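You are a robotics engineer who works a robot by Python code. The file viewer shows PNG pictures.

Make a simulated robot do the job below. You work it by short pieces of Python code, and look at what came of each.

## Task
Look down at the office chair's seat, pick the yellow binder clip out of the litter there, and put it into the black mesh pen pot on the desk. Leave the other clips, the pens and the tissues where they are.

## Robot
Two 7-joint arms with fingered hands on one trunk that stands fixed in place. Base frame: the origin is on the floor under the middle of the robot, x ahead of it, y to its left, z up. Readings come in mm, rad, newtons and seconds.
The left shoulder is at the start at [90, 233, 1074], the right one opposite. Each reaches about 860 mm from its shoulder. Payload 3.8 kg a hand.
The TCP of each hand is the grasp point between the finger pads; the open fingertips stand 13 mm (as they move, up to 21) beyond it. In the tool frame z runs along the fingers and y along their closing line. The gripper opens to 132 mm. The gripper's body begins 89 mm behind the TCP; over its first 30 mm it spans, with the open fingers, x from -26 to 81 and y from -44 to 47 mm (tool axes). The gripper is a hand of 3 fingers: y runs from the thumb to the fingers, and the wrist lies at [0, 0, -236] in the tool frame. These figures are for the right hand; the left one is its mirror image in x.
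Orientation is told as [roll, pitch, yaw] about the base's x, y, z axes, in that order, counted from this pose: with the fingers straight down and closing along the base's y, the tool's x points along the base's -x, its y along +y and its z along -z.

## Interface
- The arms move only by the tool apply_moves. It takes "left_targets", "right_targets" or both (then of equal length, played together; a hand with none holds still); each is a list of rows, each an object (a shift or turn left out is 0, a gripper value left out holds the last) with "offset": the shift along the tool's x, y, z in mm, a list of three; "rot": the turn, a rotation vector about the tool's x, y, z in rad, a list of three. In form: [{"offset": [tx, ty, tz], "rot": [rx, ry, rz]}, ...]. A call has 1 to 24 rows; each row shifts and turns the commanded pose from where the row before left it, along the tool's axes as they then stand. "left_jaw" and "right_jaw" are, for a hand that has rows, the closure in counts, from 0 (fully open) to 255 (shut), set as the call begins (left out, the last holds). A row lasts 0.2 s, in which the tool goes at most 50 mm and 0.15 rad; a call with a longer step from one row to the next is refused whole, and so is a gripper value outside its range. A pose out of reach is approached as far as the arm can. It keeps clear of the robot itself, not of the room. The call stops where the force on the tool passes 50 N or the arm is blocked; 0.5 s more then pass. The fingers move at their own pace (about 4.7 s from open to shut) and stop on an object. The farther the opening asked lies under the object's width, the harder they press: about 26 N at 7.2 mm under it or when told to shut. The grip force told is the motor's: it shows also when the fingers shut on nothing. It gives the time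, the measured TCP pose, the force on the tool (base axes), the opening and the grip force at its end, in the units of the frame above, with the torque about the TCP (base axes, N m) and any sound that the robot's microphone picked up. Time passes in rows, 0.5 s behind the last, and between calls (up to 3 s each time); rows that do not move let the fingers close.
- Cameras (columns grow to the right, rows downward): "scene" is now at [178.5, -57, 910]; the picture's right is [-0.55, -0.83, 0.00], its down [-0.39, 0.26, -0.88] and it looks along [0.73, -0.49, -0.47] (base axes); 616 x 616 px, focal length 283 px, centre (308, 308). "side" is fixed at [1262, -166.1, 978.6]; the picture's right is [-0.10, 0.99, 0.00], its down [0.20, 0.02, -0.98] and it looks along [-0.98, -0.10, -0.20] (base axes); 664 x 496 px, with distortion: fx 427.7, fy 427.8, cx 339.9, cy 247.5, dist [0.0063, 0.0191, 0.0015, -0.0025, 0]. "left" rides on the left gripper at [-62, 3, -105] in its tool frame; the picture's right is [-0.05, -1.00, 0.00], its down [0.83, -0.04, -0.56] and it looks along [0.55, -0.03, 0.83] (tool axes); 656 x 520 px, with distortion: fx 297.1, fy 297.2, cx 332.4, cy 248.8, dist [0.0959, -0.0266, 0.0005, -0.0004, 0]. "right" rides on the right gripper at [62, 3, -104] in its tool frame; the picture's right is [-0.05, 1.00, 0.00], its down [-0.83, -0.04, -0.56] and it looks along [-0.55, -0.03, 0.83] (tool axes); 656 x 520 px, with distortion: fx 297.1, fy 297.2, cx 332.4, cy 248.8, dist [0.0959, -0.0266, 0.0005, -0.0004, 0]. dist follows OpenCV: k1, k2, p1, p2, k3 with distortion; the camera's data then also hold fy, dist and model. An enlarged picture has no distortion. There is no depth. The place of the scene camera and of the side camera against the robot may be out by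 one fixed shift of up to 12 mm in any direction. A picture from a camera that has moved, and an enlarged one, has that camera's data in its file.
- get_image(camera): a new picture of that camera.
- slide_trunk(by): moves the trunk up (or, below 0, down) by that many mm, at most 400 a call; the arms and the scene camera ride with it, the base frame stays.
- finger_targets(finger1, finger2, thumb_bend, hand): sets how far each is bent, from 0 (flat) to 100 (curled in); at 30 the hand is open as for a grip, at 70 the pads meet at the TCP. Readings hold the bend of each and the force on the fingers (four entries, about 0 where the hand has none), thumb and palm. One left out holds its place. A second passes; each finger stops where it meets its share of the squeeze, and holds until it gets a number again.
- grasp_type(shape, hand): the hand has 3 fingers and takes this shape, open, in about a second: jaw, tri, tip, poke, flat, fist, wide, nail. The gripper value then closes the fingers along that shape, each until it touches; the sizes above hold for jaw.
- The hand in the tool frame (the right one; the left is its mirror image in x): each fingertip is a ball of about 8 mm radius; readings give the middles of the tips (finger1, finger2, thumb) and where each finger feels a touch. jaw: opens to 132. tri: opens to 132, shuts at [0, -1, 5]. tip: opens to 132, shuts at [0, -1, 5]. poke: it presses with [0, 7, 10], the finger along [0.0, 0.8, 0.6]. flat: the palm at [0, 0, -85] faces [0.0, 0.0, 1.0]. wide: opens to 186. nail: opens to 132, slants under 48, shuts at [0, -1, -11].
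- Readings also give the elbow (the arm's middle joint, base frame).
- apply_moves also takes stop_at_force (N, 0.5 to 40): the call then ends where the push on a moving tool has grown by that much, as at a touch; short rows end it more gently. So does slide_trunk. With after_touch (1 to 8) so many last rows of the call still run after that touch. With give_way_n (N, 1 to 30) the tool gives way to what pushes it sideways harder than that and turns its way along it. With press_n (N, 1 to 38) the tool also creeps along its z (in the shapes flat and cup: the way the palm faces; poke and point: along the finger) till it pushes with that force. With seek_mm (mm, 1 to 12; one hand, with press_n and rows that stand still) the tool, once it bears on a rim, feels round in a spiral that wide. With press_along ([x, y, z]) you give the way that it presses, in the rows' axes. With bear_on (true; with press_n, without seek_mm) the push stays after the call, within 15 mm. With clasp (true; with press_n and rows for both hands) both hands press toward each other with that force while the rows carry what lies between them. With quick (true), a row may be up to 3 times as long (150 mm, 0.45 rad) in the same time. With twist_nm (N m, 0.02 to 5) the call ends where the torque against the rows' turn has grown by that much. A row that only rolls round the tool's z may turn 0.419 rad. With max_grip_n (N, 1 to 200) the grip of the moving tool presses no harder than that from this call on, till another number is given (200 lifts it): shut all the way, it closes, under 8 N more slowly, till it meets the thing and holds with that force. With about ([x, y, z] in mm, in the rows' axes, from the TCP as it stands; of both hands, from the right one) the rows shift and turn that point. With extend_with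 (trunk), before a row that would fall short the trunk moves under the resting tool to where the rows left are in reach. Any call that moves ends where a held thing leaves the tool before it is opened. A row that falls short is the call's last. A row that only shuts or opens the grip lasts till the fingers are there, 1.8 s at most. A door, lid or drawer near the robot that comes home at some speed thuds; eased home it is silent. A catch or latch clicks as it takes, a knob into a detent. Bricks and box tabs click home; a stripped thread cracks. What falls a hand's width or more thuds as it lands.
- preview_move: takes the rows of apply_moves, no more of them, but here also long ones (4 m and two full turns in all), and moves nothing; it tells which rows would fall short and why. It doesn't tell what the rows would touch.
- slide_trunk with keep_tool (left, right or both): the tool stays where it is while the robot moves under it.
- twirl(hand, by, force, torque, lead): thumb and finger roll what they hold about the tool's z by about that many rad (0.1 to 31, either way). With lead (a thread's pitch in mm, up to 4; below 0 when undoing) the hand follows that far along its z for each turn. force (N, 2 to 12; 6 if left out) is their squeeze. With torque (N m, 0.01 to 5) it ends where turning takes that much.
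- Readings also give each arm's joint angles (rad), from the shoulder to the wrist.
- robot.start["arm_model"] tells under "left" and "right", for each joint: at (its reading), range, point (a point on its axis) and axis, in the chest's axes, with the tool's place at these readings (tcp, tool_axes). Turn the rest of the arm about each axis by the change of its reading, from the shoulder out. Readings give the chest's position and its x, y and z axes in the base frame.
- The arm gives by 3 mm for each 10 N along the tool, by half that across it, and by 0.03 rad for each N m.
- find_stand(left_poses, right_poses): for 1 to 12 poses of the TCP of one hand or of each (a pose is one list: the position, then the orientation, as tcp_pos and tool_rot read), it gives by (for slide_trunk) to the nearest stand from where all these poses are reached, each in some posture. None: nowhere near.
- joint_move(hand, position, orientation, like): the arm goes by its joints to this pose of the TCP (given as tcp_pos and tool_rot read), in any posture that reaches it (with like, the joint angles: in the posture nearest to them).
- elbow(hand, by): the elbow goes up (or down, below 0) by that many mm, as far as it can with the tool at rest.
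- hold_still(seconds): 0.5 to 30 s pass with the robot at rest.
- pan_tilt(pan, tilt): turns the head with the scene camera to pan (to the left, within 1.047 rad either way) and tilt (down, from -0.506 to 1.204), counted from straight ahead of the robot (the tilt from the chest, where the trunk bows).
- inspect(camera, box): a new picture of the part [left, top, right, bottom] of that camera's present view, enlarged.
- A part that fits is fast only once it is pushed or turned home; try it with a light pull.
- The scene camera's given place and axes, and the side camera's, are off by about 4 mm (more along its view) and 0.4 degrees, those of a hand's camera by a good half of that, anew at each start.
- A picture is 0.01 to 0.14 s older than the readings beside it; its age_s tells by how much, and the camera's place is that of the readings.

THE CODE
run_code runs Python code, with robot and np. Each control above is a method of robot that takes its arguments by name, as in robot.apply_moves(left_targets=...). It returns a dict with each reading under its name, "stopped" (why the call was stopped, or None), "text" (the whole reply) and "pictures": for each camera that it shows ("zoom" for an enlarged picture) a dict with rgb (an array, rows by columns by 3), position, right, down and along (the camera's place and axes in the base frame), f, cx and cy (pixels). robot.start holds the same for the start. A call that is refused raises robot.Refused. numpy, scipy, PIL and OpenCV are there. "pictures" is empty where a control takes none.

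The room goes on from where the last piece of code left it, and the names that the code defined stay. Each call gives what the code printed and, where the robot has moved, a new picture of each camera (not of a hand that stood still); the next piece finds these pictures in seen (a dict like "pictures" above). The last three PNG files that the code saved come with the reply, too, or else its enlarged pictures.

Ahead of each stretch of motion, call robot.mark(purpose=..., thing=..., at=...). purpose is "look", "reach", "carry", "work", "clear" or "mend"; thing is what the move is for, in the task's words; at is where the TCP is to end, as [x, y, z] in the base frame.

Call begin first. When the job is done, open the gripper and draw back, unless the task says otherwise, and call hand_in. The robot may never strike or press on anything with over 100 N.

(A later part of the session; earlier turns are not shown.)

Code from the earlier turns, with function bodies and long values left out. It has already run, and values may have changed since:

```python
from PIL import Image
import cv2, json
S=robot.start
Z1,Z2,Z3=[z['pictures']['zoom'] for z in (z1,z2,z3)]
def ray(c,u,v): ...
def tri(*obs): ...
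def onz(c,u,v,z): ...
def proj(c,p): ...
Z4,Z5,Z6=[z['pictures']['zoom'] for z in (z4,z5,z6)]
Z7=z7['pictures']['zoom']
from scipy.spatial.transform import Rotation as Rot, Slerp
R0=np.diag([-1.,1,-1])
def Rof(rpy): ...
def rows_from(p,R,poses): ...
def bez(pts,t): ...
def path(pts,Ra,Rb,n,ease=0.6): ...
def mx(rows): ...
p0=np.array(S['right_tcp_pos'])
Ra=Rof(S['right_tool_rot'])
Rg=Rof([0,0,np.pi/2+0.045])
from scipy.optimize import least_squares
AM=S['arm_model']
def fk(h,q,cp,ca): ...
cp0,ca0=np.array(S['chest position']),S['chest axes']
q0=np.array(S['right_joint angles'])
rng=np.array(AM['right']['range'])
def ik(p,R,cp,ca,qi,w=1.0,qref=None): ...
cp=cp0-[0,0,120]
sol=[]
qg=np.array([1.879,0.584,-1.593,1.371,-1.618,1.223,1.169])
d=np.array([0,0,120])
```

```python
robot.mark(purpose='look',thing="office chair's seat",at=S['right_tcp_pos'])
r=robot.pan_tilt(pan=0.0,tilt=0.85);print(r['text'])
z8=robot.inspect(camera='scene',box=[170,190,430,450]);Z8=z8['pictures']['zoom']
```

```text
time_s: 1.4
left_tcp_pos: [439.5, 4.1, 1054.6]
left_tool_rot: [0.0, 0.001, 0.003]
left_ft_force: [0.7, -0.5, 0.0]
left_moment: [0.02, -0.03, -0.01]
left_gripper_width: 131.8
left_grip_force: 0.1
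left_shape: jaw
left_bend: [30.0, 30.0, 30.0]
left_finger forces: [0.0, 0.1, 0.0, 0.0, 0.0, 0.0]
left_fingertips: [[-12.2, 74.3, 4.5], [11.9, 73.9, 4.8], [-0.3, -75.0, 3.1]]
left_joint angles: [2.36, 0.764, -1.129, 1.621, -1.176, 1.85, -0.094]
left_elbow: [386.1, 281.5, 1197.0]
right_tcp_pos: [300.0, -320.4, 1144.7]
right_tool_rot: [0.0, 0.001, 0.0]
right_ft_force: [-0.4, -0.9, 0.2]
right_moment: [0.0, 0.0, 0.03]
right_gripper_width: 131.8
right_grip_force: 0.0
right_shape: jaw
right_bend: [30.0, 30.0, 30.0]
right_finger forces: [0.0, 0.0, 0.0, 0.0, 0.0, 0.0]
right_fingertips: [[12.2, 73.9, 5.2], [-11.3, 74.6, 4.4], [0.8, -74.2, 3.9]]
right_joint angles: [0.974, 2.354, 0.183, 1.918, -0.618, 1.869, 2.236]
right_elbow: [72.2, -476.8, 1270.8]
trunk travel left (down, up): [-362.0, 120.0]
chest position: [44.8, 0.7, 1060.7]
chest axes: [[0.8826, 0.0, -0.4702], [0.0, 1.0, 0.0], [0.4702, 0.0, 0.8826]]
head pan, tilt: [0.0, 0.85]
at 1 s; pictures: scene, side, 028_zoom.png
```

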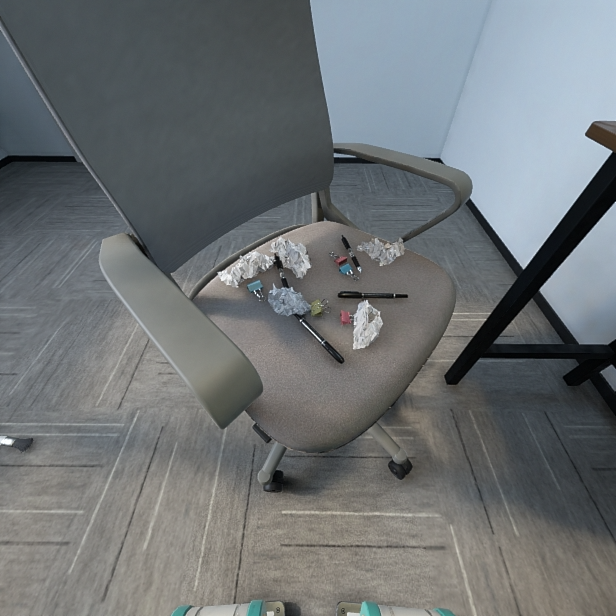

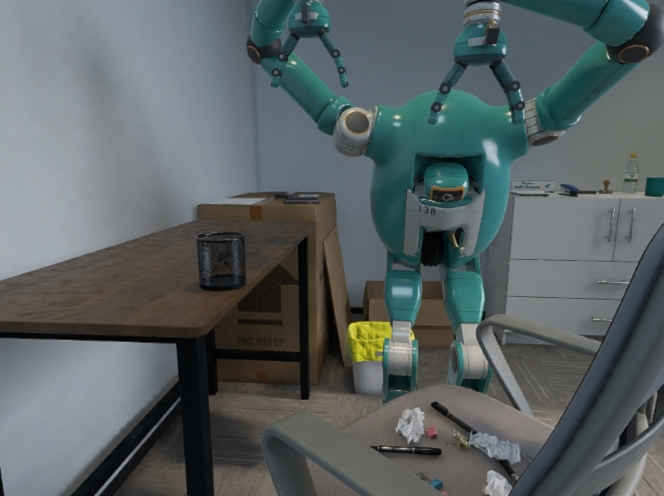

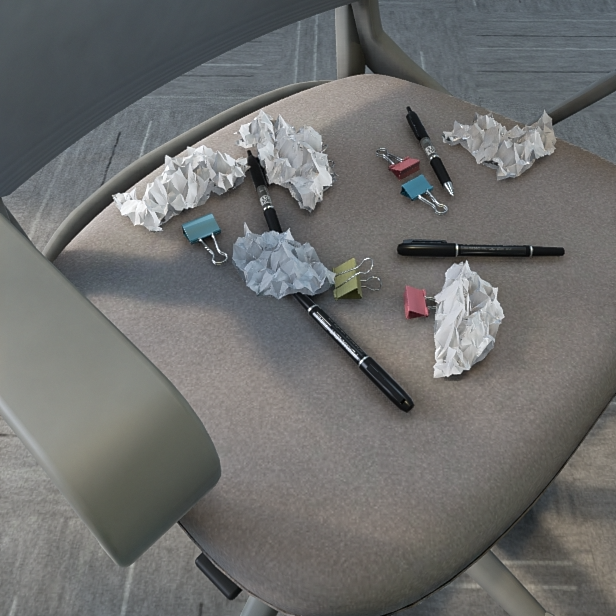

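```python
def show(r,h='right'):
    print('stopped',r['stopped'])
    for k,v in r.items():
        if k.startswith(h) or k.startswith('chest') or k.startswith('trunk') or 'sound' in k or k=='time_s': print(k,v)
robot.mark(purpose='reach',thing='yellow binder clip',at=[536,-14,680])
r=robot.joint_move(hand='right',position=[536,-14,680],orientation=[0,0,float(np.pi/2+0.045)],like=qg.tolist())
print(r['text'])
```

```text
time_s: 5.6
left_tcp_pos: [439.5, 4.1, 1054.7]
left_tool_rot: [0.0, 0.001, 0.003]
left_ft_force: [0.8, 0.8, -0.3]
left_moment: [-0.02, 0.02, 0.0]
left_gripper_width: 131.8
left_grip_force: 0.1
left_shape: jaw
left_bend: [30.0, 30.0, 30.0]
left_finger forces: [0.0, 0.0, 0.0, 0.0, 0.1, 0.1]
left_fingertips: [[-12.2, 74.3, 4.5], [11.9, 73.9, 4.8], [-0.3, -75.0, 3.1]]
left_joint angles: [2.36, 0.764, -1.129, 1.62, -1.176, 1.85, -0.094]
left_elbow: [386.1, 281.5, 1197.0]
right_tcp_pos: [535.3, -14.0, 680.2]
right_tool_rot: [0.002, 0.003, 1.612]
right_ft_force: [0.0, 0.5, -0.3]
right_moment: [-0.01, 0.04, 0.0]
right_gripper_width: 131.8
right_grip_force: 0.1
right_shape: jaw
right_bend: [30.0, 30.0, 30.0]
right_finger forces: [0.1, 0.0, 0.0, 0.1, 0.1, 0.0]
right_fingertips: [[12.2, 73.9, 5.2], [-11.3, 74.6, 4.4], [0.8, -74.2, 3.9]]
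right_joint angles: [1.883, 0.578, -1.599, 1.36, -1.611, 1.222, 1.168]
right_elbow: [413.2, -264.1, 1017.8]
trunk travel left (down, up): [-362.0, 120.0]
chest position: [44.8, 0.7, 1060.6]
chest axes: [[0.8825, 0.0, -0.4704], [0.0, 1.0, 0.0], [0.4704, 0.0, 0.8825]]
head pan, tilt: [0.0, 0.85]
at 6 s; pictures: scene, right, side
```

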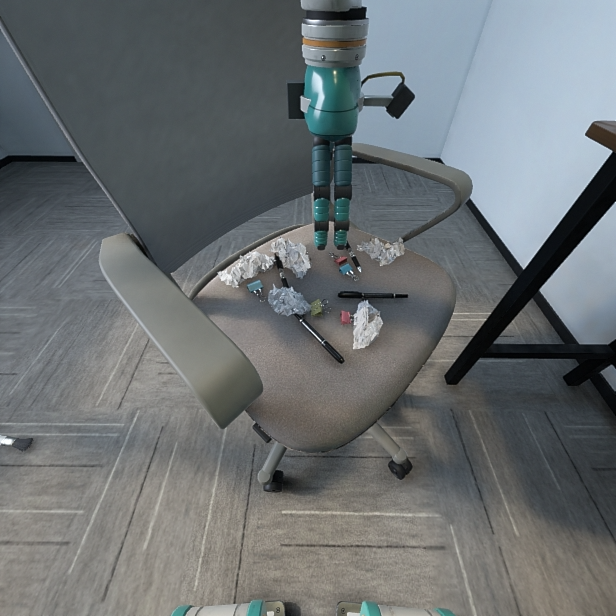

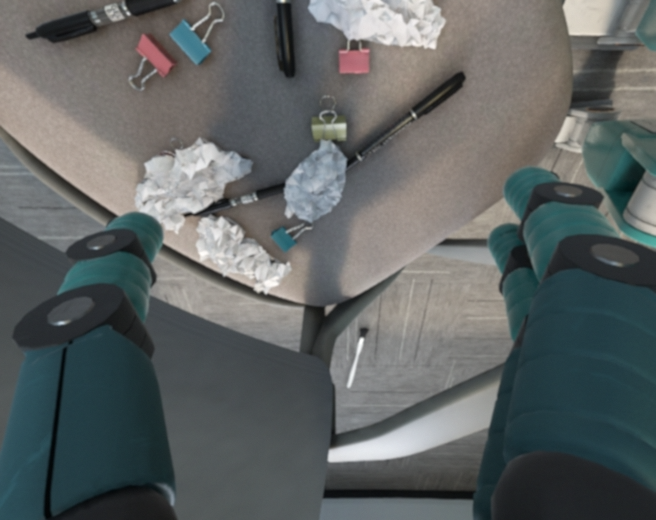

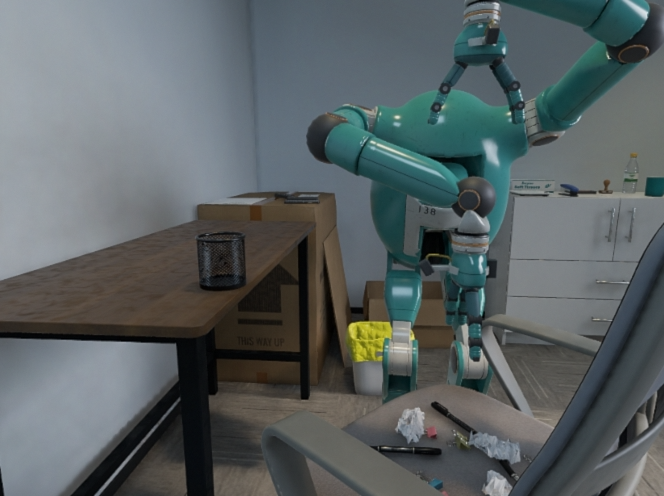

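```python
A1=robot.inspect(camera='right',box=[275,80,385,167])['pictures']['zoom']
robot.mark(purpose='reach',thing='yellow binder clip',at=[536,-14,570])
r=robot.slide_trunk(by=-110);show(r)
r=robot.grasp_type(shape='tip',hand='right');show(r)
A2=robot.inspect(camera='right',box=[265,100,395,203])['pictures']['zoom']
```

```text
stopped None
time_s 7.4
right_tcp_pos [535.3, -14.8, 570.3]
right_tool_rot [-0.003, 0.001, 1.621]
right_ft_force [-0.3, 0.1, -0.6]
right_moment [0.0, -0.02, -0.02]
right_gripper_width 131.8
right_grip_force 0.0
right_shape jaw
right_bend [30.0, 30.0, 30.0]
right_finger forces [0.0, 0.0, 0.0, 0.1, 0.1, 0.0]
right_fingertips [[12.2, 73.9, 5.2], [-11.3, 74.6, 4.4], [0.8, -74.2, 3.9]]
right_joint angles [1.833, 0.628, -1.361, 1.456, -1.817, 1.393, 1.203]
right_elbow [418.9, -281.7, 864.9]
trunk travel left (down, up) [-252.0, 230.0]
chest position [62.4, 0.6, 957.5]
chest axes [[0.8172, 0.0, -0.5763], [0.0, 1.0, -0.0001], [0.5763, 0.0001, 0.8172]]
stopped None
time_s 8.3
right_tcp_pos [535.0, -14.2, 568.9]
right_tool_rot [-0.001, 0.001, 1.621]
right_ft_force [0.0, -0.4, 0.5]
right_moment [-0.01, 0.01, 0.01]
right_gripper_width 131.8
right_grip_force 0.0
right_shape tip
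right_bend [30.0, 30.0, 30.0]
right_finger forces [0.0, 0.0, 0.1, 0.0, 0.0, 0.1]
right_fingertips [[12.2, 73.9, 5.2], [-11.3, 74.6, 4.4], [0.8, -74.2, 3.9]]
right_joint angles [1.831, 0.627, -1.363, 1.456, -1.817, 1.391, 1.203]
right_elbow [419.7, -282.4, 869.4]
trunk travel left (down, up) [-252.0, 230.0]
chest position [62.7, 0.5, 957.4]
chest axes [[0.817, 0.0, -0.5766], [0.0, 1.0, 0.0], [0.5766, 0.0, 0.817]]
at 8 s; pictures: scene, right, left, side, 032_zoom.png, 035_zoom.png
```

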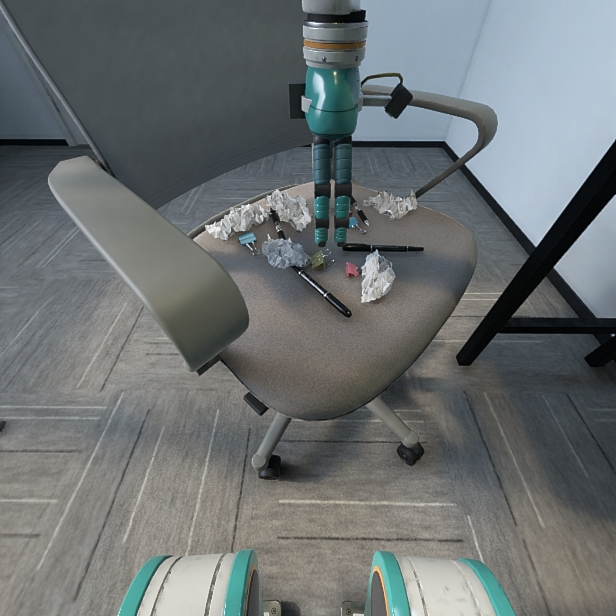

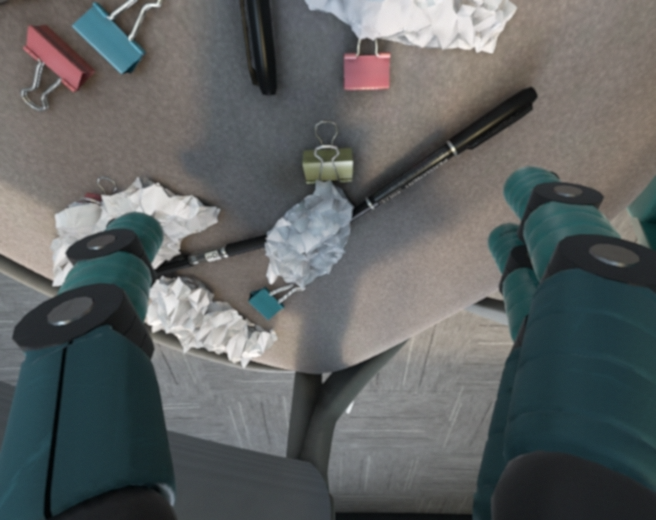

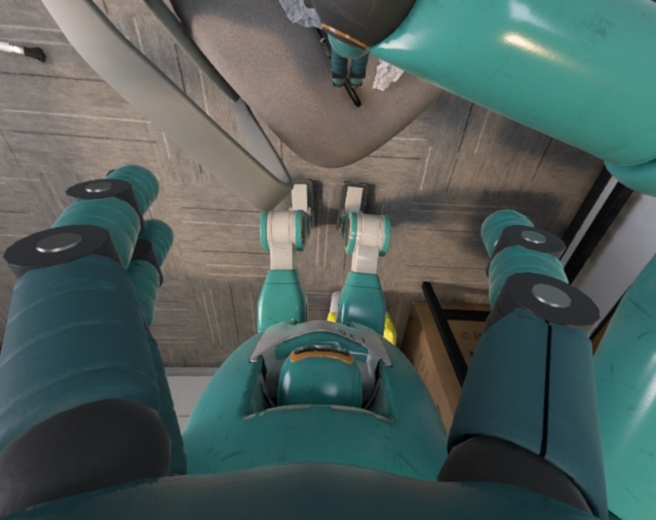

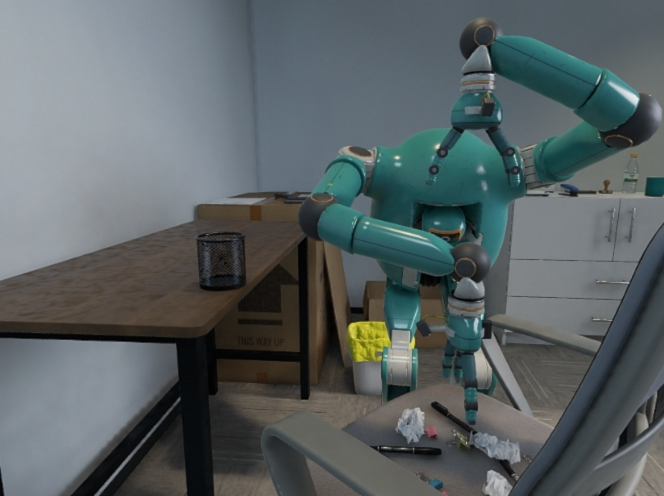

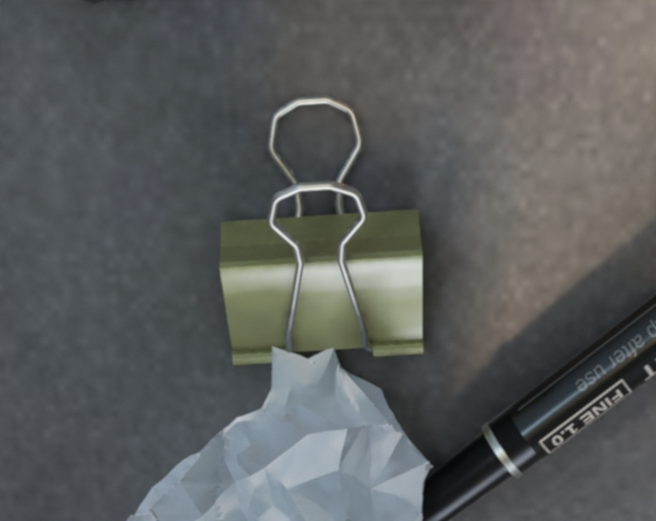

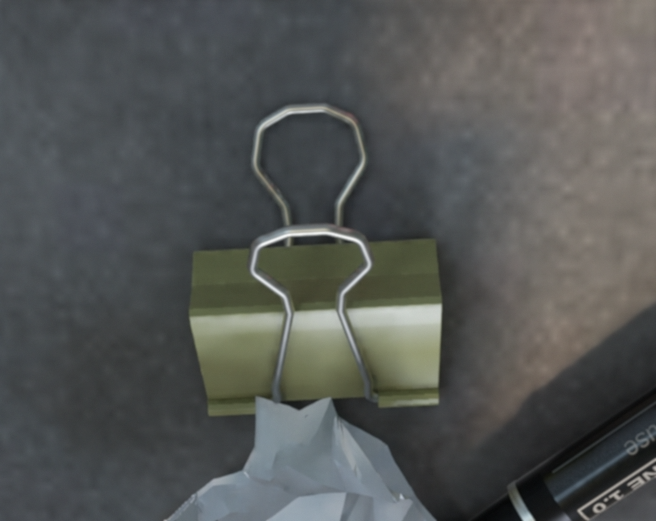

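```python
A3=robot.inspect(camera='scene',box=[275,215,365,305])['pictures']['zoom']
obs={'near top':[(A1,423,255),(A2,442,303),(Z4,320,229),(Z2,316,189)],
'far top':[(A1,220,268),(A2,190,317),(Z4,313,301),(Z2,318,56)],
'near bb':[(A1,419,210),(A2,436,239),(Z4,301,223),(Z2,327,188)],
'far bb':[(A1,222,222),(A2,193,252),(Z2,330,58)],
'near lip':[(A1,423,353),(A2,439,405),(Z4,354,219),(Z2,256,189)],
'far lip':[(A1,233,365),(A2,209,417),(Z4,345,288),(Z2,256,59)],
'low handle':[(A1,313,101),(A2,307,108),(Z4,259,259),(Z2,383,125)],
'up handle':[(A1,316,187),(A2,310,230),(Z2,360,120)],
'ring1':[(A1,502,449),(Z4,401,188),(Z2,204,240)]}
for k,o in obs.items(): print(k,tri(*o),'right only',tri(*[a for a in o if a[0] is not Z2]))
```

```text
near top (array([521.3, -12.8, 467.8]), [2.0, 1.0, 2.1, 1.0]) right only (array([521.4, -11.7, 465.3]), [2.3, 0.8, 1.5])
far top (array([554.8, -11. , 468.7]), [2.3, 1.4, 2.7, 1.1]) right only (array([555.9,  -9.3, 464. ]), [2.5, 0.8, 2.2])
near bb (array([521.9, -17.4, 455.6]), [2.0, 0.4, 2.0, 0.4]) right only (array([521.8, -17.2, 455.3]), [2.1, 0.3, 1.8])
far bb (array([555.9, -16.4, 456.2]), [1.4, 0.9, 1.1]) right only (array([554.9, -20.7, 474.3]), [0.4, 0.4])
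near lip (array([520.6,   5.5, 458.2]), [2.1, 1.1, 1.8, 0.7]) right only (array([520.7,   6.4, 456.4]), [2.4, 1.0, 1.3])
far lip (array([554. ,   7.6, 457. ]), [2.3, 1.7, 2.4, 1.2]) right only (array([555.2,   9.7, 451.7]), [2.6, 1.3, 1.7])
low handle (array([539.4, -33.7, 452.8]), [2.3, 0.6, 3.1, 0.3]) right only (array([539.5, -33.5, 452.1]), [2.4, 0.7, 3.1])
up handle (array([539.3, -25.7, 480. ]), [1.3, 0.8, 0.6]) right only (array([539.2, -29.7, 498. ]), [0.6, 0.6])
ring1 (array([506.5,  21.5, 460.9]), [1.9, 2.5, 0.8]) right only (array([506.8,  23. , 458. ]), [2.1, 2.1])
at 8 s; pictures: 037_zoom.png
```

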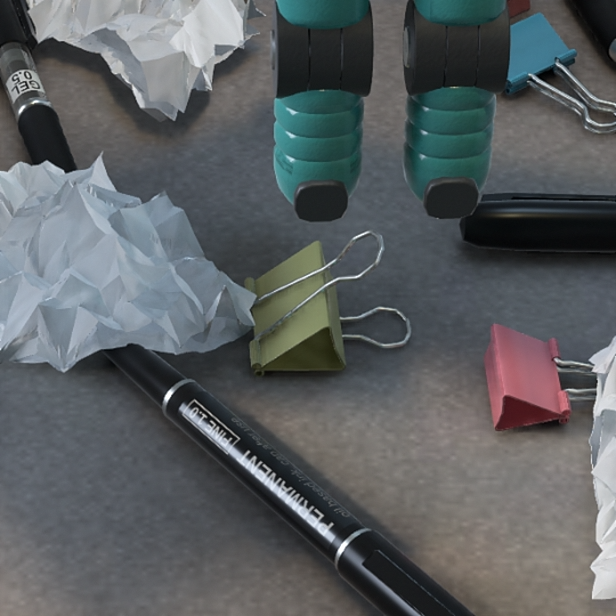

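```python
CAM={id(Z1):'scene',id(A3):'scene',id(Z5):'scene',id(Z8):'scene',id(Z2):'left',id(Z3):'side',id(Z6):'side',id(Z4):'right',id(Z7):'right',id(A1):'right',id(A2):'right'}
O={k:list(v) for k,v in obs.items()}
O['near top']+=[(Z1,314,329),(Z3,286,194),(A3,329,323)]
O['far top']+=[(Z1,286,230),(Z3,305,262),(A3,319,240)]
O['near bb']+=[(Z1,342,347),(A3,345,370)]
O['far bb']+=[(Z3,292,299)]
O['near lip']+=[(Z1,250,396),(A3,253,372)]
O['far lip']+=[(Z1,223,292),(Z3,365,297),(A3,246,279)]
O['low handle']+=[(Z1,396,263),(Z3,223,262),(A3,409,328)]
O['up handle']+=[(Z1,340,215),(Z3,254,186),(A3,380,238)]
O['rim']=[(Z5,324,146),(Z6,333,103),(Z7,284,338)]
del O['ring1']
names=['scene','side','left','right']
def corr(c,name,x):
    i=names.index(name);e=x[6*i:6*i+6]
    M=np.array([c['right'],c['down'],c['along']]).T
    d=dict(c);d['position']=c['position']+M@e[:3]+(x[24:27] if i<2 else 0)
    M2=M@Rot.from_rotvec(e[3:]/1000).as_matrix()
    d['right'],d['down'],d['along']=M2.T
    return d
def ba(O,known=[]):
    keys=list(O)
    x0=np.r_[np.zeros(27),np.concatenate([tri(*O[k])[0] for k in keys])]
    sig=np.r_[[2.3,2.3,3.5,4,4,4]*2,[1.3,1.3,2,2.4,2.4,2.4]*2,[5,5,5]]
    def f(x):
        res=[x[:27]/sig]
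        for j,k in enumerate(keys):
            for c,u,v in O[k]:
                res.append((proj(corr(c,CAM[id(c)],x),x[27+3*j:30+3*j])-[u,v])/(3 if ('handle' in k or 'lip' in k or k=='rim') else 1.5))
        for c,u,v,p,s in known: res.append((proj(corr(c,CAM[id(c)],x),p)-[u,v])/s)
        return np.concatenate(res)
    s=least_squares(f,x0);cov=np.linalg.inv(s.jac.T@s.jac);sd_=np.sqrt(np.diag(cov))
    print('cost',s.cost,len(s.fun));print(s.x[:24].reshape(4,6),s.x[24:27])
    for j,k in enumerate(keys): print(k,s.x[27+3*j:30+3*j].round(1),sd_[27+3*j:30+3*j].round(1))
    return s.x,{k:s.x[27+3*j:30+3*j] for j,k in enumerate(keys)}
X,PT=ba(O)
```

```text
cost 32.36889631844102 133
[[-0.371 -2.523 -0.062  3.764 -1.194 -3.576]
 [-0.377 -0.19   2.26   0.221 -1.592  4.37 ]
 [ 0.026 -0.099 -0.409  0.207 -0.138  0.451]
 [-0.511  1.876  3.684 -3.297  4.64   4.693]] [-2.096  9.921  2.841]
near top [521.8 -13.  483.7] [0.6 0.6 1.9]
far top [553.7 -11.5 483.7] [0.7 0.6 1.9]
near bb [522.1 -17.2 470.4] [0.6 0.6 1.9]
far bb [554.1 -15.8 470.6] [0.7 0.7 1.9]
near lip [521.    4.9 471.4] [0.7 0.7 2. ]
far lip [553.    6.2 472.7] [0.7 0.7 2. ]
low handle [538.7 -33.4 470.1] [0.7 0.7 2. ]
up handle [538.3 -25.3 496.6] [0.7 0.7 1.9]
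rim [ 473.9 -467.3  838.9] [1.5 1.2 2.1]
at 8 s; pictures: none, as the robot has not moved
```

```python
pc=np.array(r['right_tcp_pos']);Rc=Rof(r['right_tool_rot'])
tgt=np.array([537.5,-10,520])
ps=path([pc,tgt],Rc,Rg,14)
rows=rows_from(pc,Rc,ps)
print(robot.preview_move(right_targets=rows+[{'offset':[0,0,55]}])['text'])
robot.mark(purpose='reach',thing='yellow binder clip',at=tgt.tolist())
r=robot.apply_moves(right_targets=rows,right_jaw=155);show(r)
B1=robot.inspect(camera='right',box=[235,120,435,279])['pictures']['zoom']
B2=robot.inspect(camera='scene',box=[270,190,370,290])['pictures']['zoom']
B3=robot.inspect(camera='side',box=[410,380,520,462])['pictures']['zoom']
```

```text
every row is in reach
right fingertips at the last pose, as now bent (base frame): [[465.0, -25.0, 461.0], [464.0, -1.0, 461.0], [613.0, -7.0, 462.0]]
stopped None
time_s 11.4
right_tcp_pos [538.5, -9.4, 522.1]
right_tool_rot [-0.001, -0.001, 1.612]
right_ft_force [-1.0, 0.8, -0.2]
right_moment [0.02, 0.0, 0.02]
right_gripper_width 51.3
right_grip_force 0.1
right_shape tip
right_bend [55.0, 55.0, 54.0]
right_finger forces [0.1, 0.0, 0.1, 0.0, 0.0, 0.0]
right_fingertips [[11.9, 34.8, 5.5], [-12.4, 34.2, 5.2], [0.2, -34.4, 3.9]]
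right_joint angles [1.772, 0.56, -1.395, 1.342, -1.868, 1.318, 1.171]
right_elbow [411.9, -267.0, 843.7]
right joints allow a turn about the tool's z of [1.92, -4.189]
trunk travel left (down, up) [-252.0, 230.0]
chest position [62.6, 0.5, 957.4]
chest axes [[0.8171, 0.0, -0.5766], [0.0, 1.0, 0.0], [0.5766, 0.0, 0.8171]]
at 11 s; pictures: scene, right, side, 040_zoom.png, 041_zoom.png, 042_zoom.png
```

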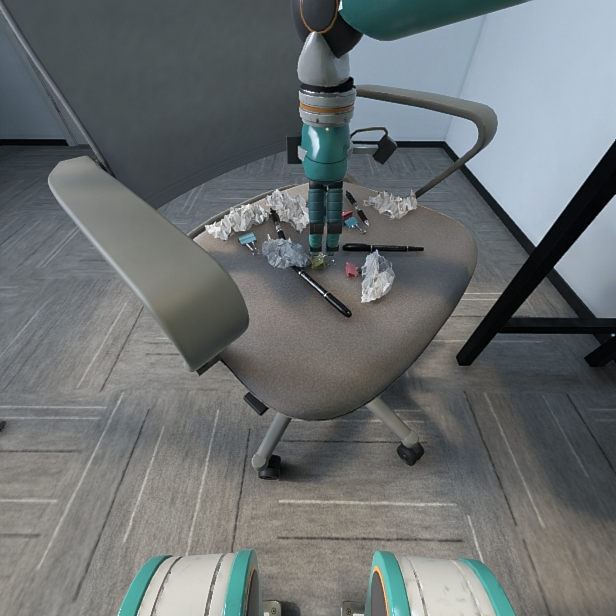

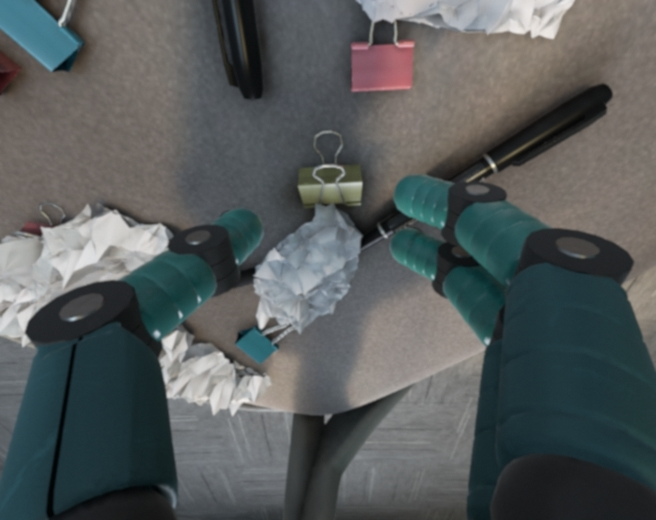

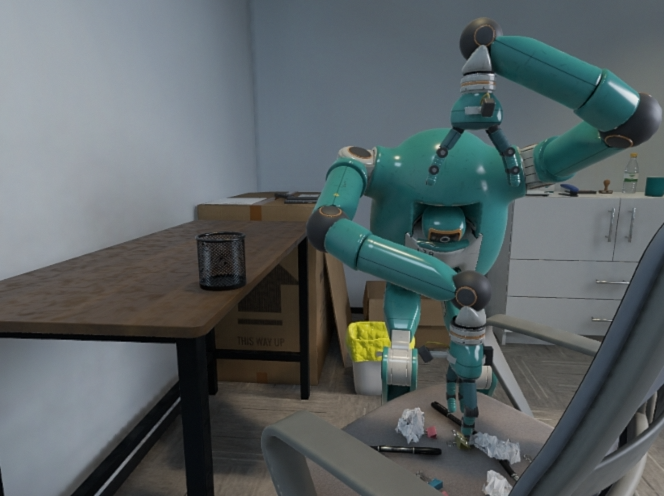

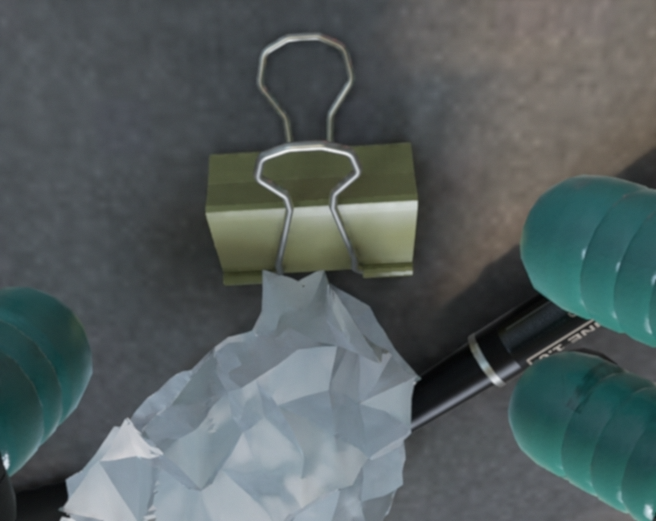

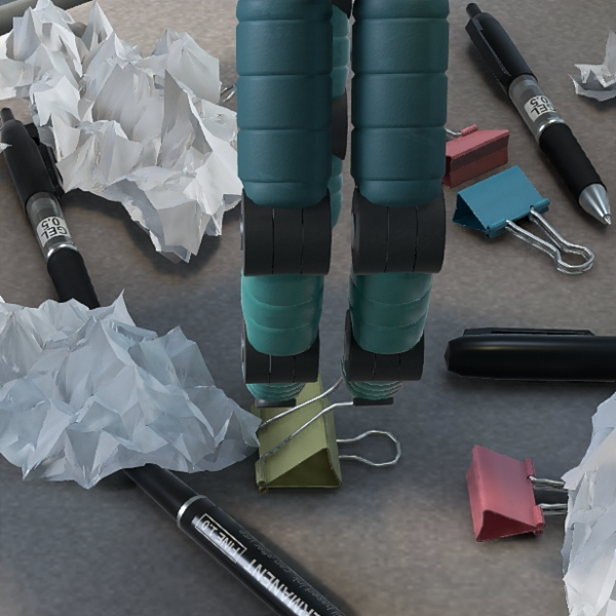

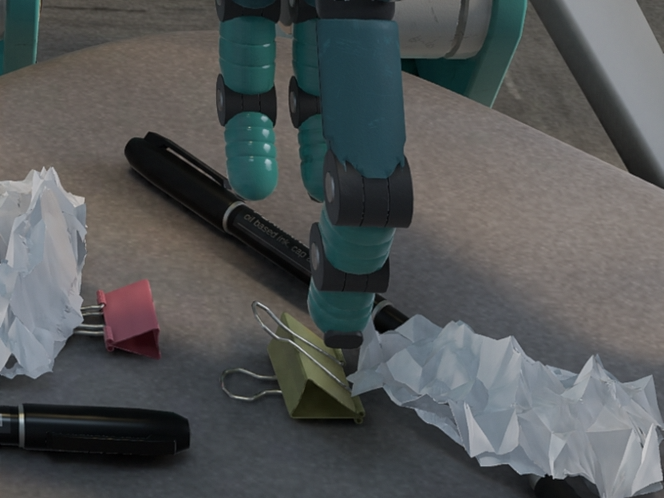

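```python
CAM.update({id(B1):'right',id(B2):'scene',id(B3):'side'})
RB=seen['right'];CAM[id(RB)]='right'
B4=robot.inspect(camera='right',box=[290,25,450,152])['pictures']['zoom'];CAM[id(B4)]='right'
B5=robot.inspect(camera='right',box=[275,145,385,232])['pictures']['zoom'];CAM[id(B5)]='right'
O['near top']+=[(B1,418,200)];O['far top']+=[(B1,206,212)]
O['near bb']+=[(B1,411,143)];O['far bb']+=[(B1,209,154)]
O['near lip']+=[(B1,413,274)];O['far lip']+=[(B1,224,285)]
O['low handle']+=[(B1,304,36)];O['up handle']+=[(B1,307,146)]
pc=np.array(r['right_tcp_pos']);Rc=Rof(r['right_tool_rot'])
tips=[pc+Rc@np.array(t) for t in r['right_fingertips']];print(tips)
ims=[]
for c in (B1,B2,B3):
    im=c['rgb'].copy()
    for cc,col in ((c,(255,0,0)),(corr(c,CAM[id(c)],X),(255,255,0))):
        for t in tips:
            d=t-cc['position'];d/=np.linalg.norm(d);a=np.cross(d,[0,0,1.]);a/=np.linalg.norm(a);b=np.cross(d,a)
            pts=np.array([proj(cc,t+8*(a*np.cos(w)+b*np.sin(w))) for w in np.linspace(0,6.283,40)]).round().astype(np.int32)
            cv2.polylines(im,[pts],True,col,1)
    ims.append(im)
W=np.zeros((616,656+616+664,3),np.uint8);x=0
for im in ims: W[:im.shape[0],x:x+im.shape[1]]=im;x+=im.shape[1]
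Image.fromarray(W).save('ov.png');Image.fromarray(B4['rgb']).save('b4.png');Image.fromarray(B5['rgb']).save('b5.png')
```

```text
[array([504.225, -22.718, 516.553]), array([503.823,   1.586, 516.878]), array([572.883,  -8.179, 518.234])]
at 11 s; pictures: ov.png, b4.png, b5.png
```

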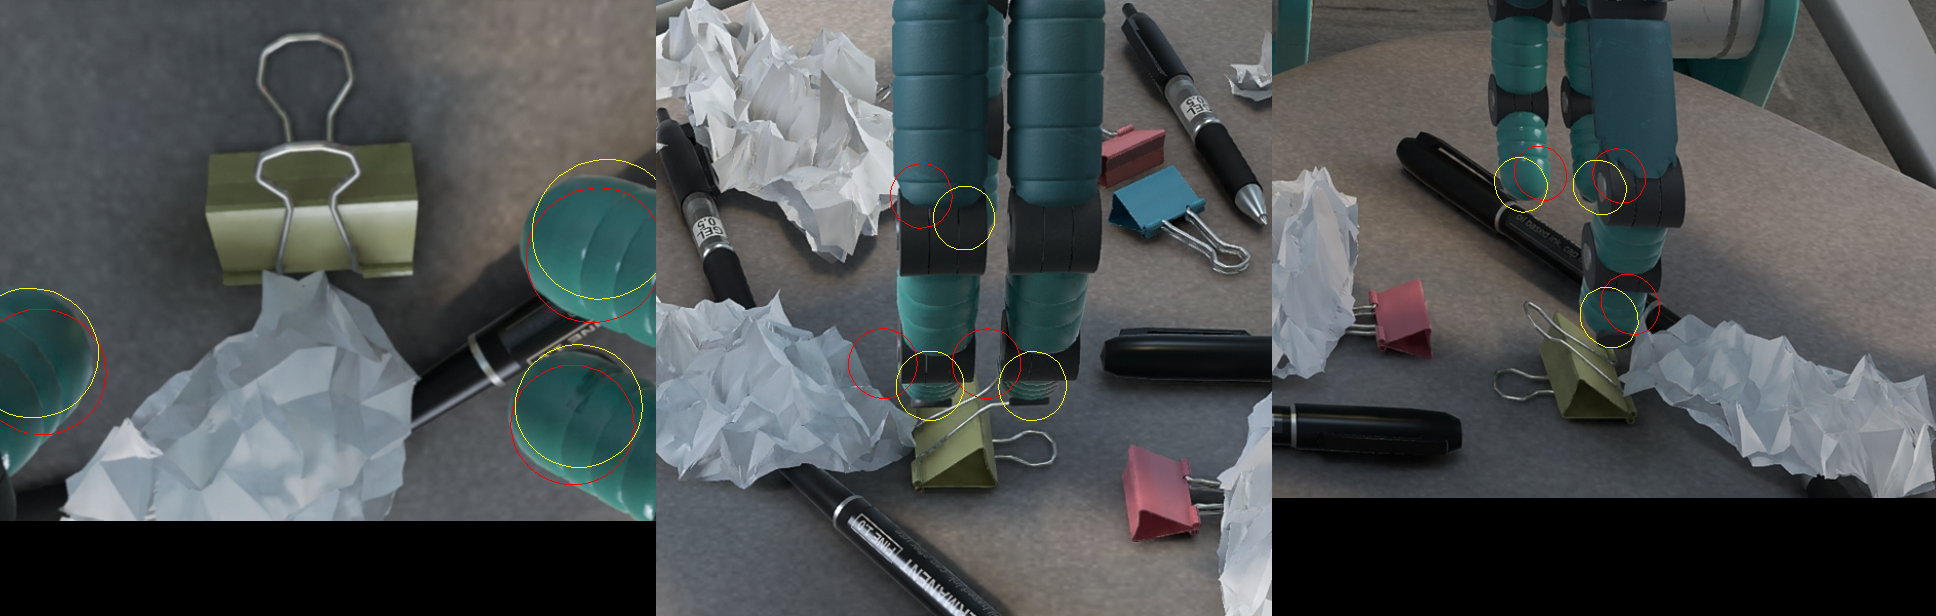

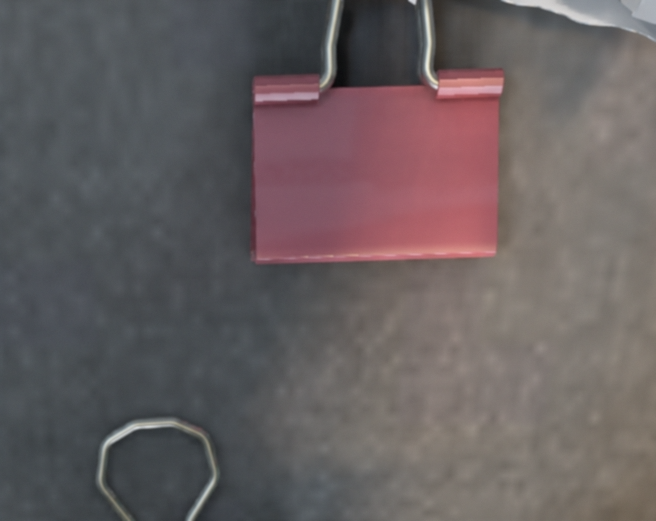

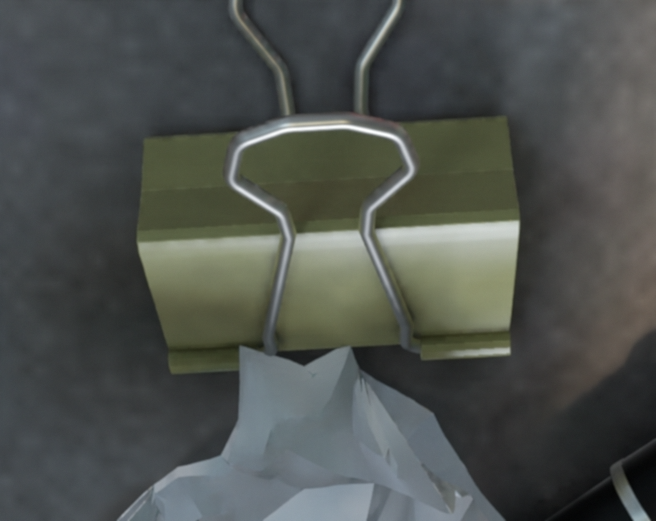

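```python
O['pink far top']=[(B4,254,261),(Z1,470,238),(Z2,439,173),(Z3,158,208),(A3,492,324),(B2,473,446)]
O['pink near top']=[(B4,496,254),(Z1,496,314),(Z2,433,270),(Z3,148,160),(A3,503,396),(B2,484,511)]
O['tissue lip a']=[(B5,240,346),(A2,256,397),(A1,272,346),(Z2,265,87),(Z3,352,276)]
O['tissue lip b']=[(B5,350,347),(A2,331,398),(A1,333,348),(Z2,261,128),(Z1,240,344)]
known=[(B3,254,173,tips[0],1.5),(B3,338,304,tips[2],3),(B2,373,370,tips[0],3),(B2,273,369,tips[1],3),(B1,594,243,tips[0],4),(B1,572,413,tips[1],4),(B1,30,350,tips[2],4)]
X,PT=ba(O,known)
```

```text
cost 76.2682875514226 207
[[-0.401 -1.722  0.413  3.524 -1.882 -4.154]
 [ 0.074  0.1    0.983 -1.884 -2.456  4.054]
 [ 0.155  0.726 -1.467 -0.717  0.319  0.555]
 [ 0.61   1.01   4.466 -1.222  1.745  5.848]] [-3.41   9.082  1.13 ]
near top [521.2 -13.3 480.1] [0.2 0.3 0.4]
far top [553.5 -11.8 480. ] [0.3 0.3 0.4]
near bb [521.4 -17.6 466.9] [0.2 0.3 0.5]
far bb [553.8 -16.2 466.8] [0.3 0.3 0.6]
near lip [520.3   4.6 468. ] [0.3 0.4 0.7]
far lip [552.7   5.9 468.9] [0.3 0.4 0.7]
low handle [538.2 -34.  466.2] [0.3 0.3 0.7]
up handle [537.8 -25.7 492.9] [0.3 0.3 0.6]
rim [ 473.5 -468.4  835.7] [1.2 0.9 1.2]
pink far top [527.3 -52.5 475.7] [0.3 0.3 0.4]
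pink near top [501.9 -52.8 475.8] [0.3 0.3 0.4]
tissue lip a [546.    2.8 469.9] [0.3 0.4 0.9]
tissue lip b [535.7   3.8 468.2] [0.3 0.4 0.9]
at 11 s; pictures: none, as the robot has not moved
```

```python
psi=1.875
Rg2=Rof([0,0,psi])
M=np.array([537.25,-10.2,481.3])
tgt=M+6.1*Rg2[:,0];print(tgt)
ps=[];n=12;sl=Slerp([0,1],Rot.from_matrix([Rc,Rg2]))
for i in range(1,n+1):
    u=i/n;v=min(1,u/0.55);v=3*v*v-2*v**3
    w=1-(1-u)**1.3
    ps.append((np.r_[pc[:2]+(tgt-pc)[:2]*v,pc[2]+(tgt[2]-pc[2])*w],sl(min(v,1)).as_matrix()))
rows=rows_from(pc,Rc,ps);print(mx(rows))
robot.mark(purpose='reach',thing='yellow binder clip',at=tgt.round(1).tolist())
r=robot.apply_moves(right_targets=rows,right_jaw=168,stop_at_force=3);show(r)
pc=np.array(r['right_tcp_pos']);Rc=Rof(r['right_tool_rot'])
print([pc+Rc@np.array(t) for t in r['right_fingertips']])
C1=robot.inspect(camera='right',box=[235,150,435,309])['pictures']['zoom']
C2=robot.inspect(camera='scene',box=[270,205,370,305])['pictures']['zoom']
C3=robot.inspect(camera='side',box=[410,390,520,472])['pictures']['zoom']
```

```text
[539.077 -16.02  481.3  ]
(np.float64(4.382714912015155), np.float64(0.05910083417347001))
stopped None
time_s 14.2
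right_tcp_pos [539.8, -16.9, 481.7]
right_tool_rot [0.004, -0.001, 1.875]
right_ft_force [-0.1, -0.2, -0.3]
right_moment [-0.01, -0.01, 0.02]
right_gripper_width 45.3
right_grip_force 0.1
right_shape tip
right_bend [56.0, 56.0, 56.0]
right_finger forces [0.1, 0.0, 0.0, 0.0, 0.1, 0.0]
right_fingertips [[11.3, 30.6, 5.7], [-12.5, 30.1, 4.5], [0.1, -31.0, 3.3]]
right_joint angles [1.73, 0.525, -1.44, 1.25, -1.881, 1.239, 0.864]
right_elbow [403.6, -262.5, 822.3]
right joints allow a turn about the tool's z of [2.618, -3.84]
trunk travel left (down, up) [-252.0, 230.0]
chest position [62.6, 0.5, 957.4]
chest axes [[0.8171, 0.0, -0.5766], [0.0, 1.0, 0.0], [0.5766, 0.0, 0.8171]]
[array([513.967, -36.848, 476.111]), array([507.32 , -13.991, 477.333]), array([569.393,  -7.711, 478.276])]
at 14 s; pictures: scene, right, side, 047_zoom.png, 048_zoom.png, 049_zoom.png
```

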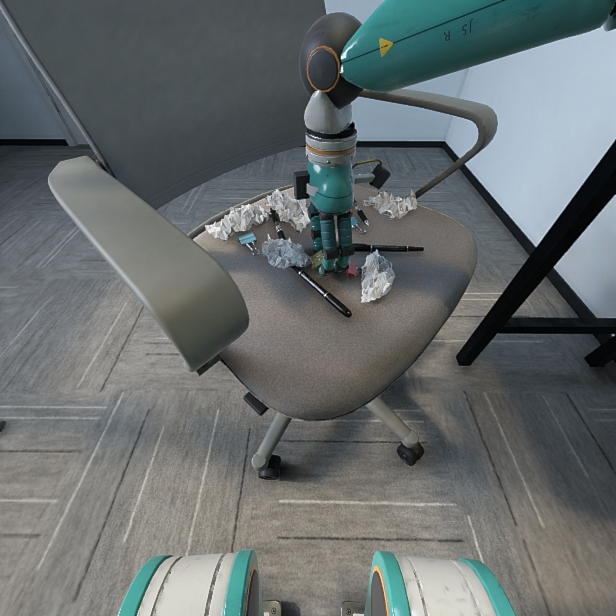

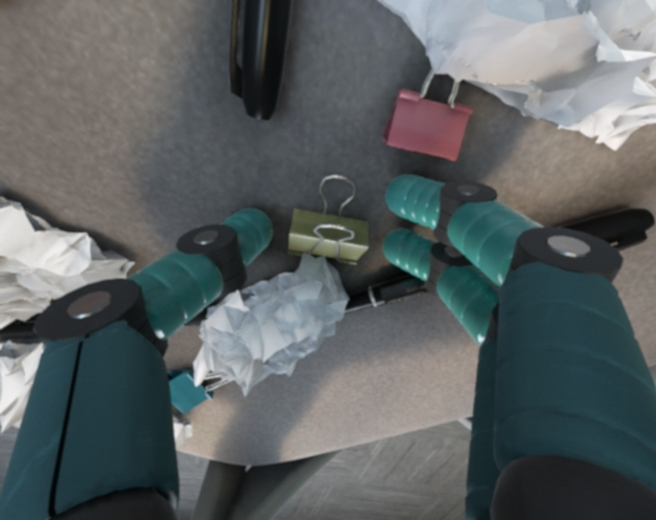

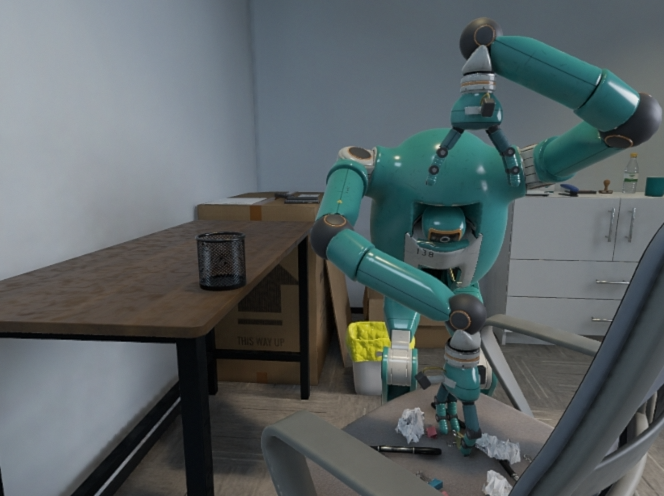

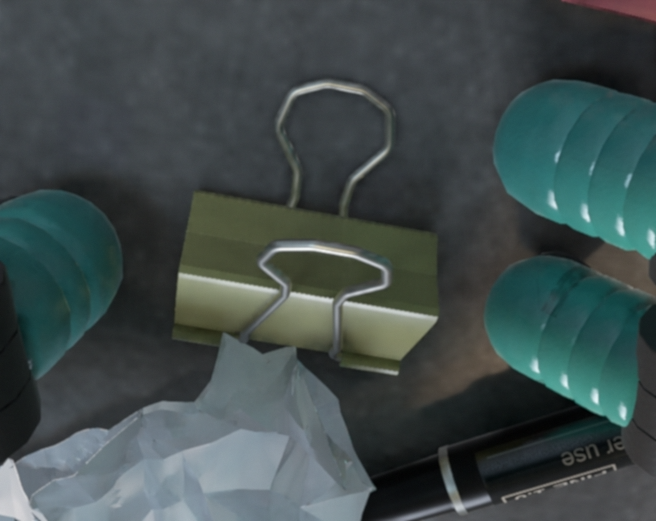

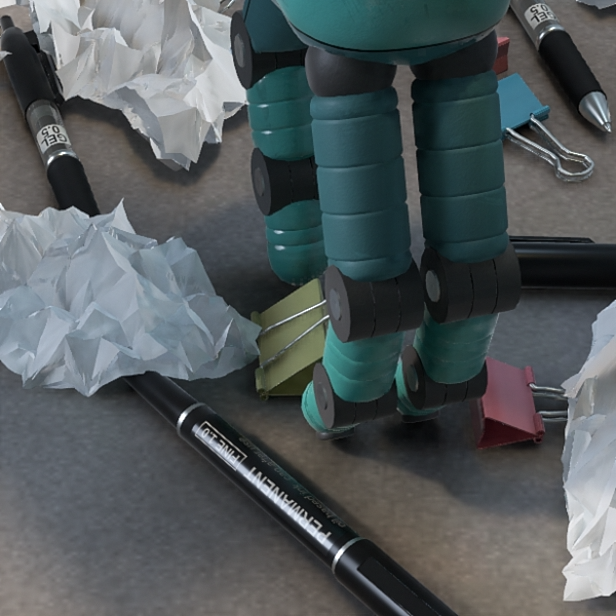

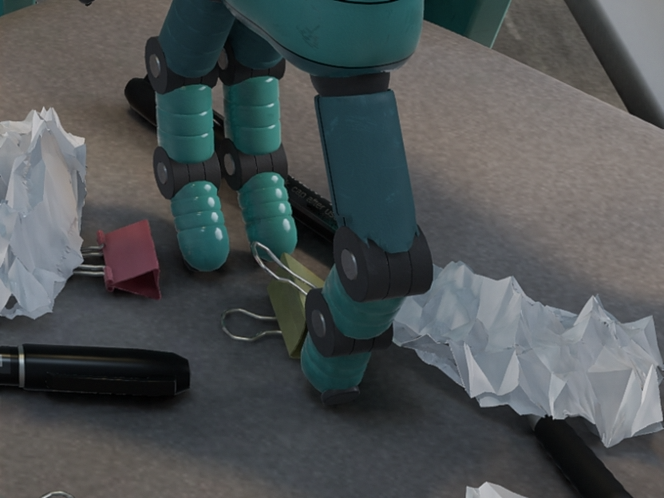

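```python
d=Rc.T@np.array([-0.6,0.2,-1.3])
robot.mark(purpose='reach',thing='yellow binder clip',at=(pc+Rc@d).round(1).tolist())
r=robot.apply_moves(right_targets=[{'offset':d.tolist()}]+[{'offset':[0,0,0]}]*5,right_jaw=207,max_grip_n=14);show(r)
def state():
    global pc,Rc
    pc=np.array(r['right_tcp_pos']);Rc=Rof(r['right_tool_rot'])
    print([pc+Rc@np.array(t) for t in r['right_fingertips']])
state()
C1=robot.inspect(camera='right',box=[235,150,435,309])['pictures']['zoom']
C2=robot.inspect(camera='scene',box=[270,205,370,305])['pictures']['zoom']
C3=robot.inspect(camera='side',box=[410,390,520,472])['pictures']['zoom']
```

```text
stopped None
time_s 15.9
right_tcp_pos [538.4, -15.5, 479.7]
right_tool_rot [0.004, -0.001, 1.875]
right_ft_force [0.2, -0.4, 0.2]
right_mean force [0.03, 0.06, 0.06]
right_moment [-0.03, 0.02, 0.03]
right_gripper_width 24.4
right_grip_force 4.4
right_shape tip
right_bend [66.0, 61.0, 63.0]
right_finger forces [0.7, 5.8, 0.0, 0.0, 6.0, 0.0]
right_fingertips [[12.4, 15.1, 3.7], [-12.4, 22.8, 5.0], [0.7, -19.0, 4.4]]
right_touch [[13.6, 13.4, 12.0], [-10.0, 17.5, 4.6], [-1.4, -13.0, 1.9]]
right_joint angles [1.728, 0.524, -1.44, 1.248, -1.883, 1.237, 0.864]
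right_elbow [405.0, -260.5, 822.0]
right joints allow a turn about the tool's z of [2.618, -3.84]
trunk travel left (down, up) [-252.0, 230.0]
chest position [62.6, 0.5, 957.4]
chest axes [[0.8171, 0.0, -0.5765], [0.0, 1.0, 0.0], [0.5765, 0.0, 0.8171]]
[array([527.692, -31.855, 476.048]), array([512.912, -10.5  , 474.804]), array([556.719, -10.478, 475.223])]
at 16 s; pictures: scene, right, side, 052_zoom.png, 053_zoom.png, 054_zoom.png
```

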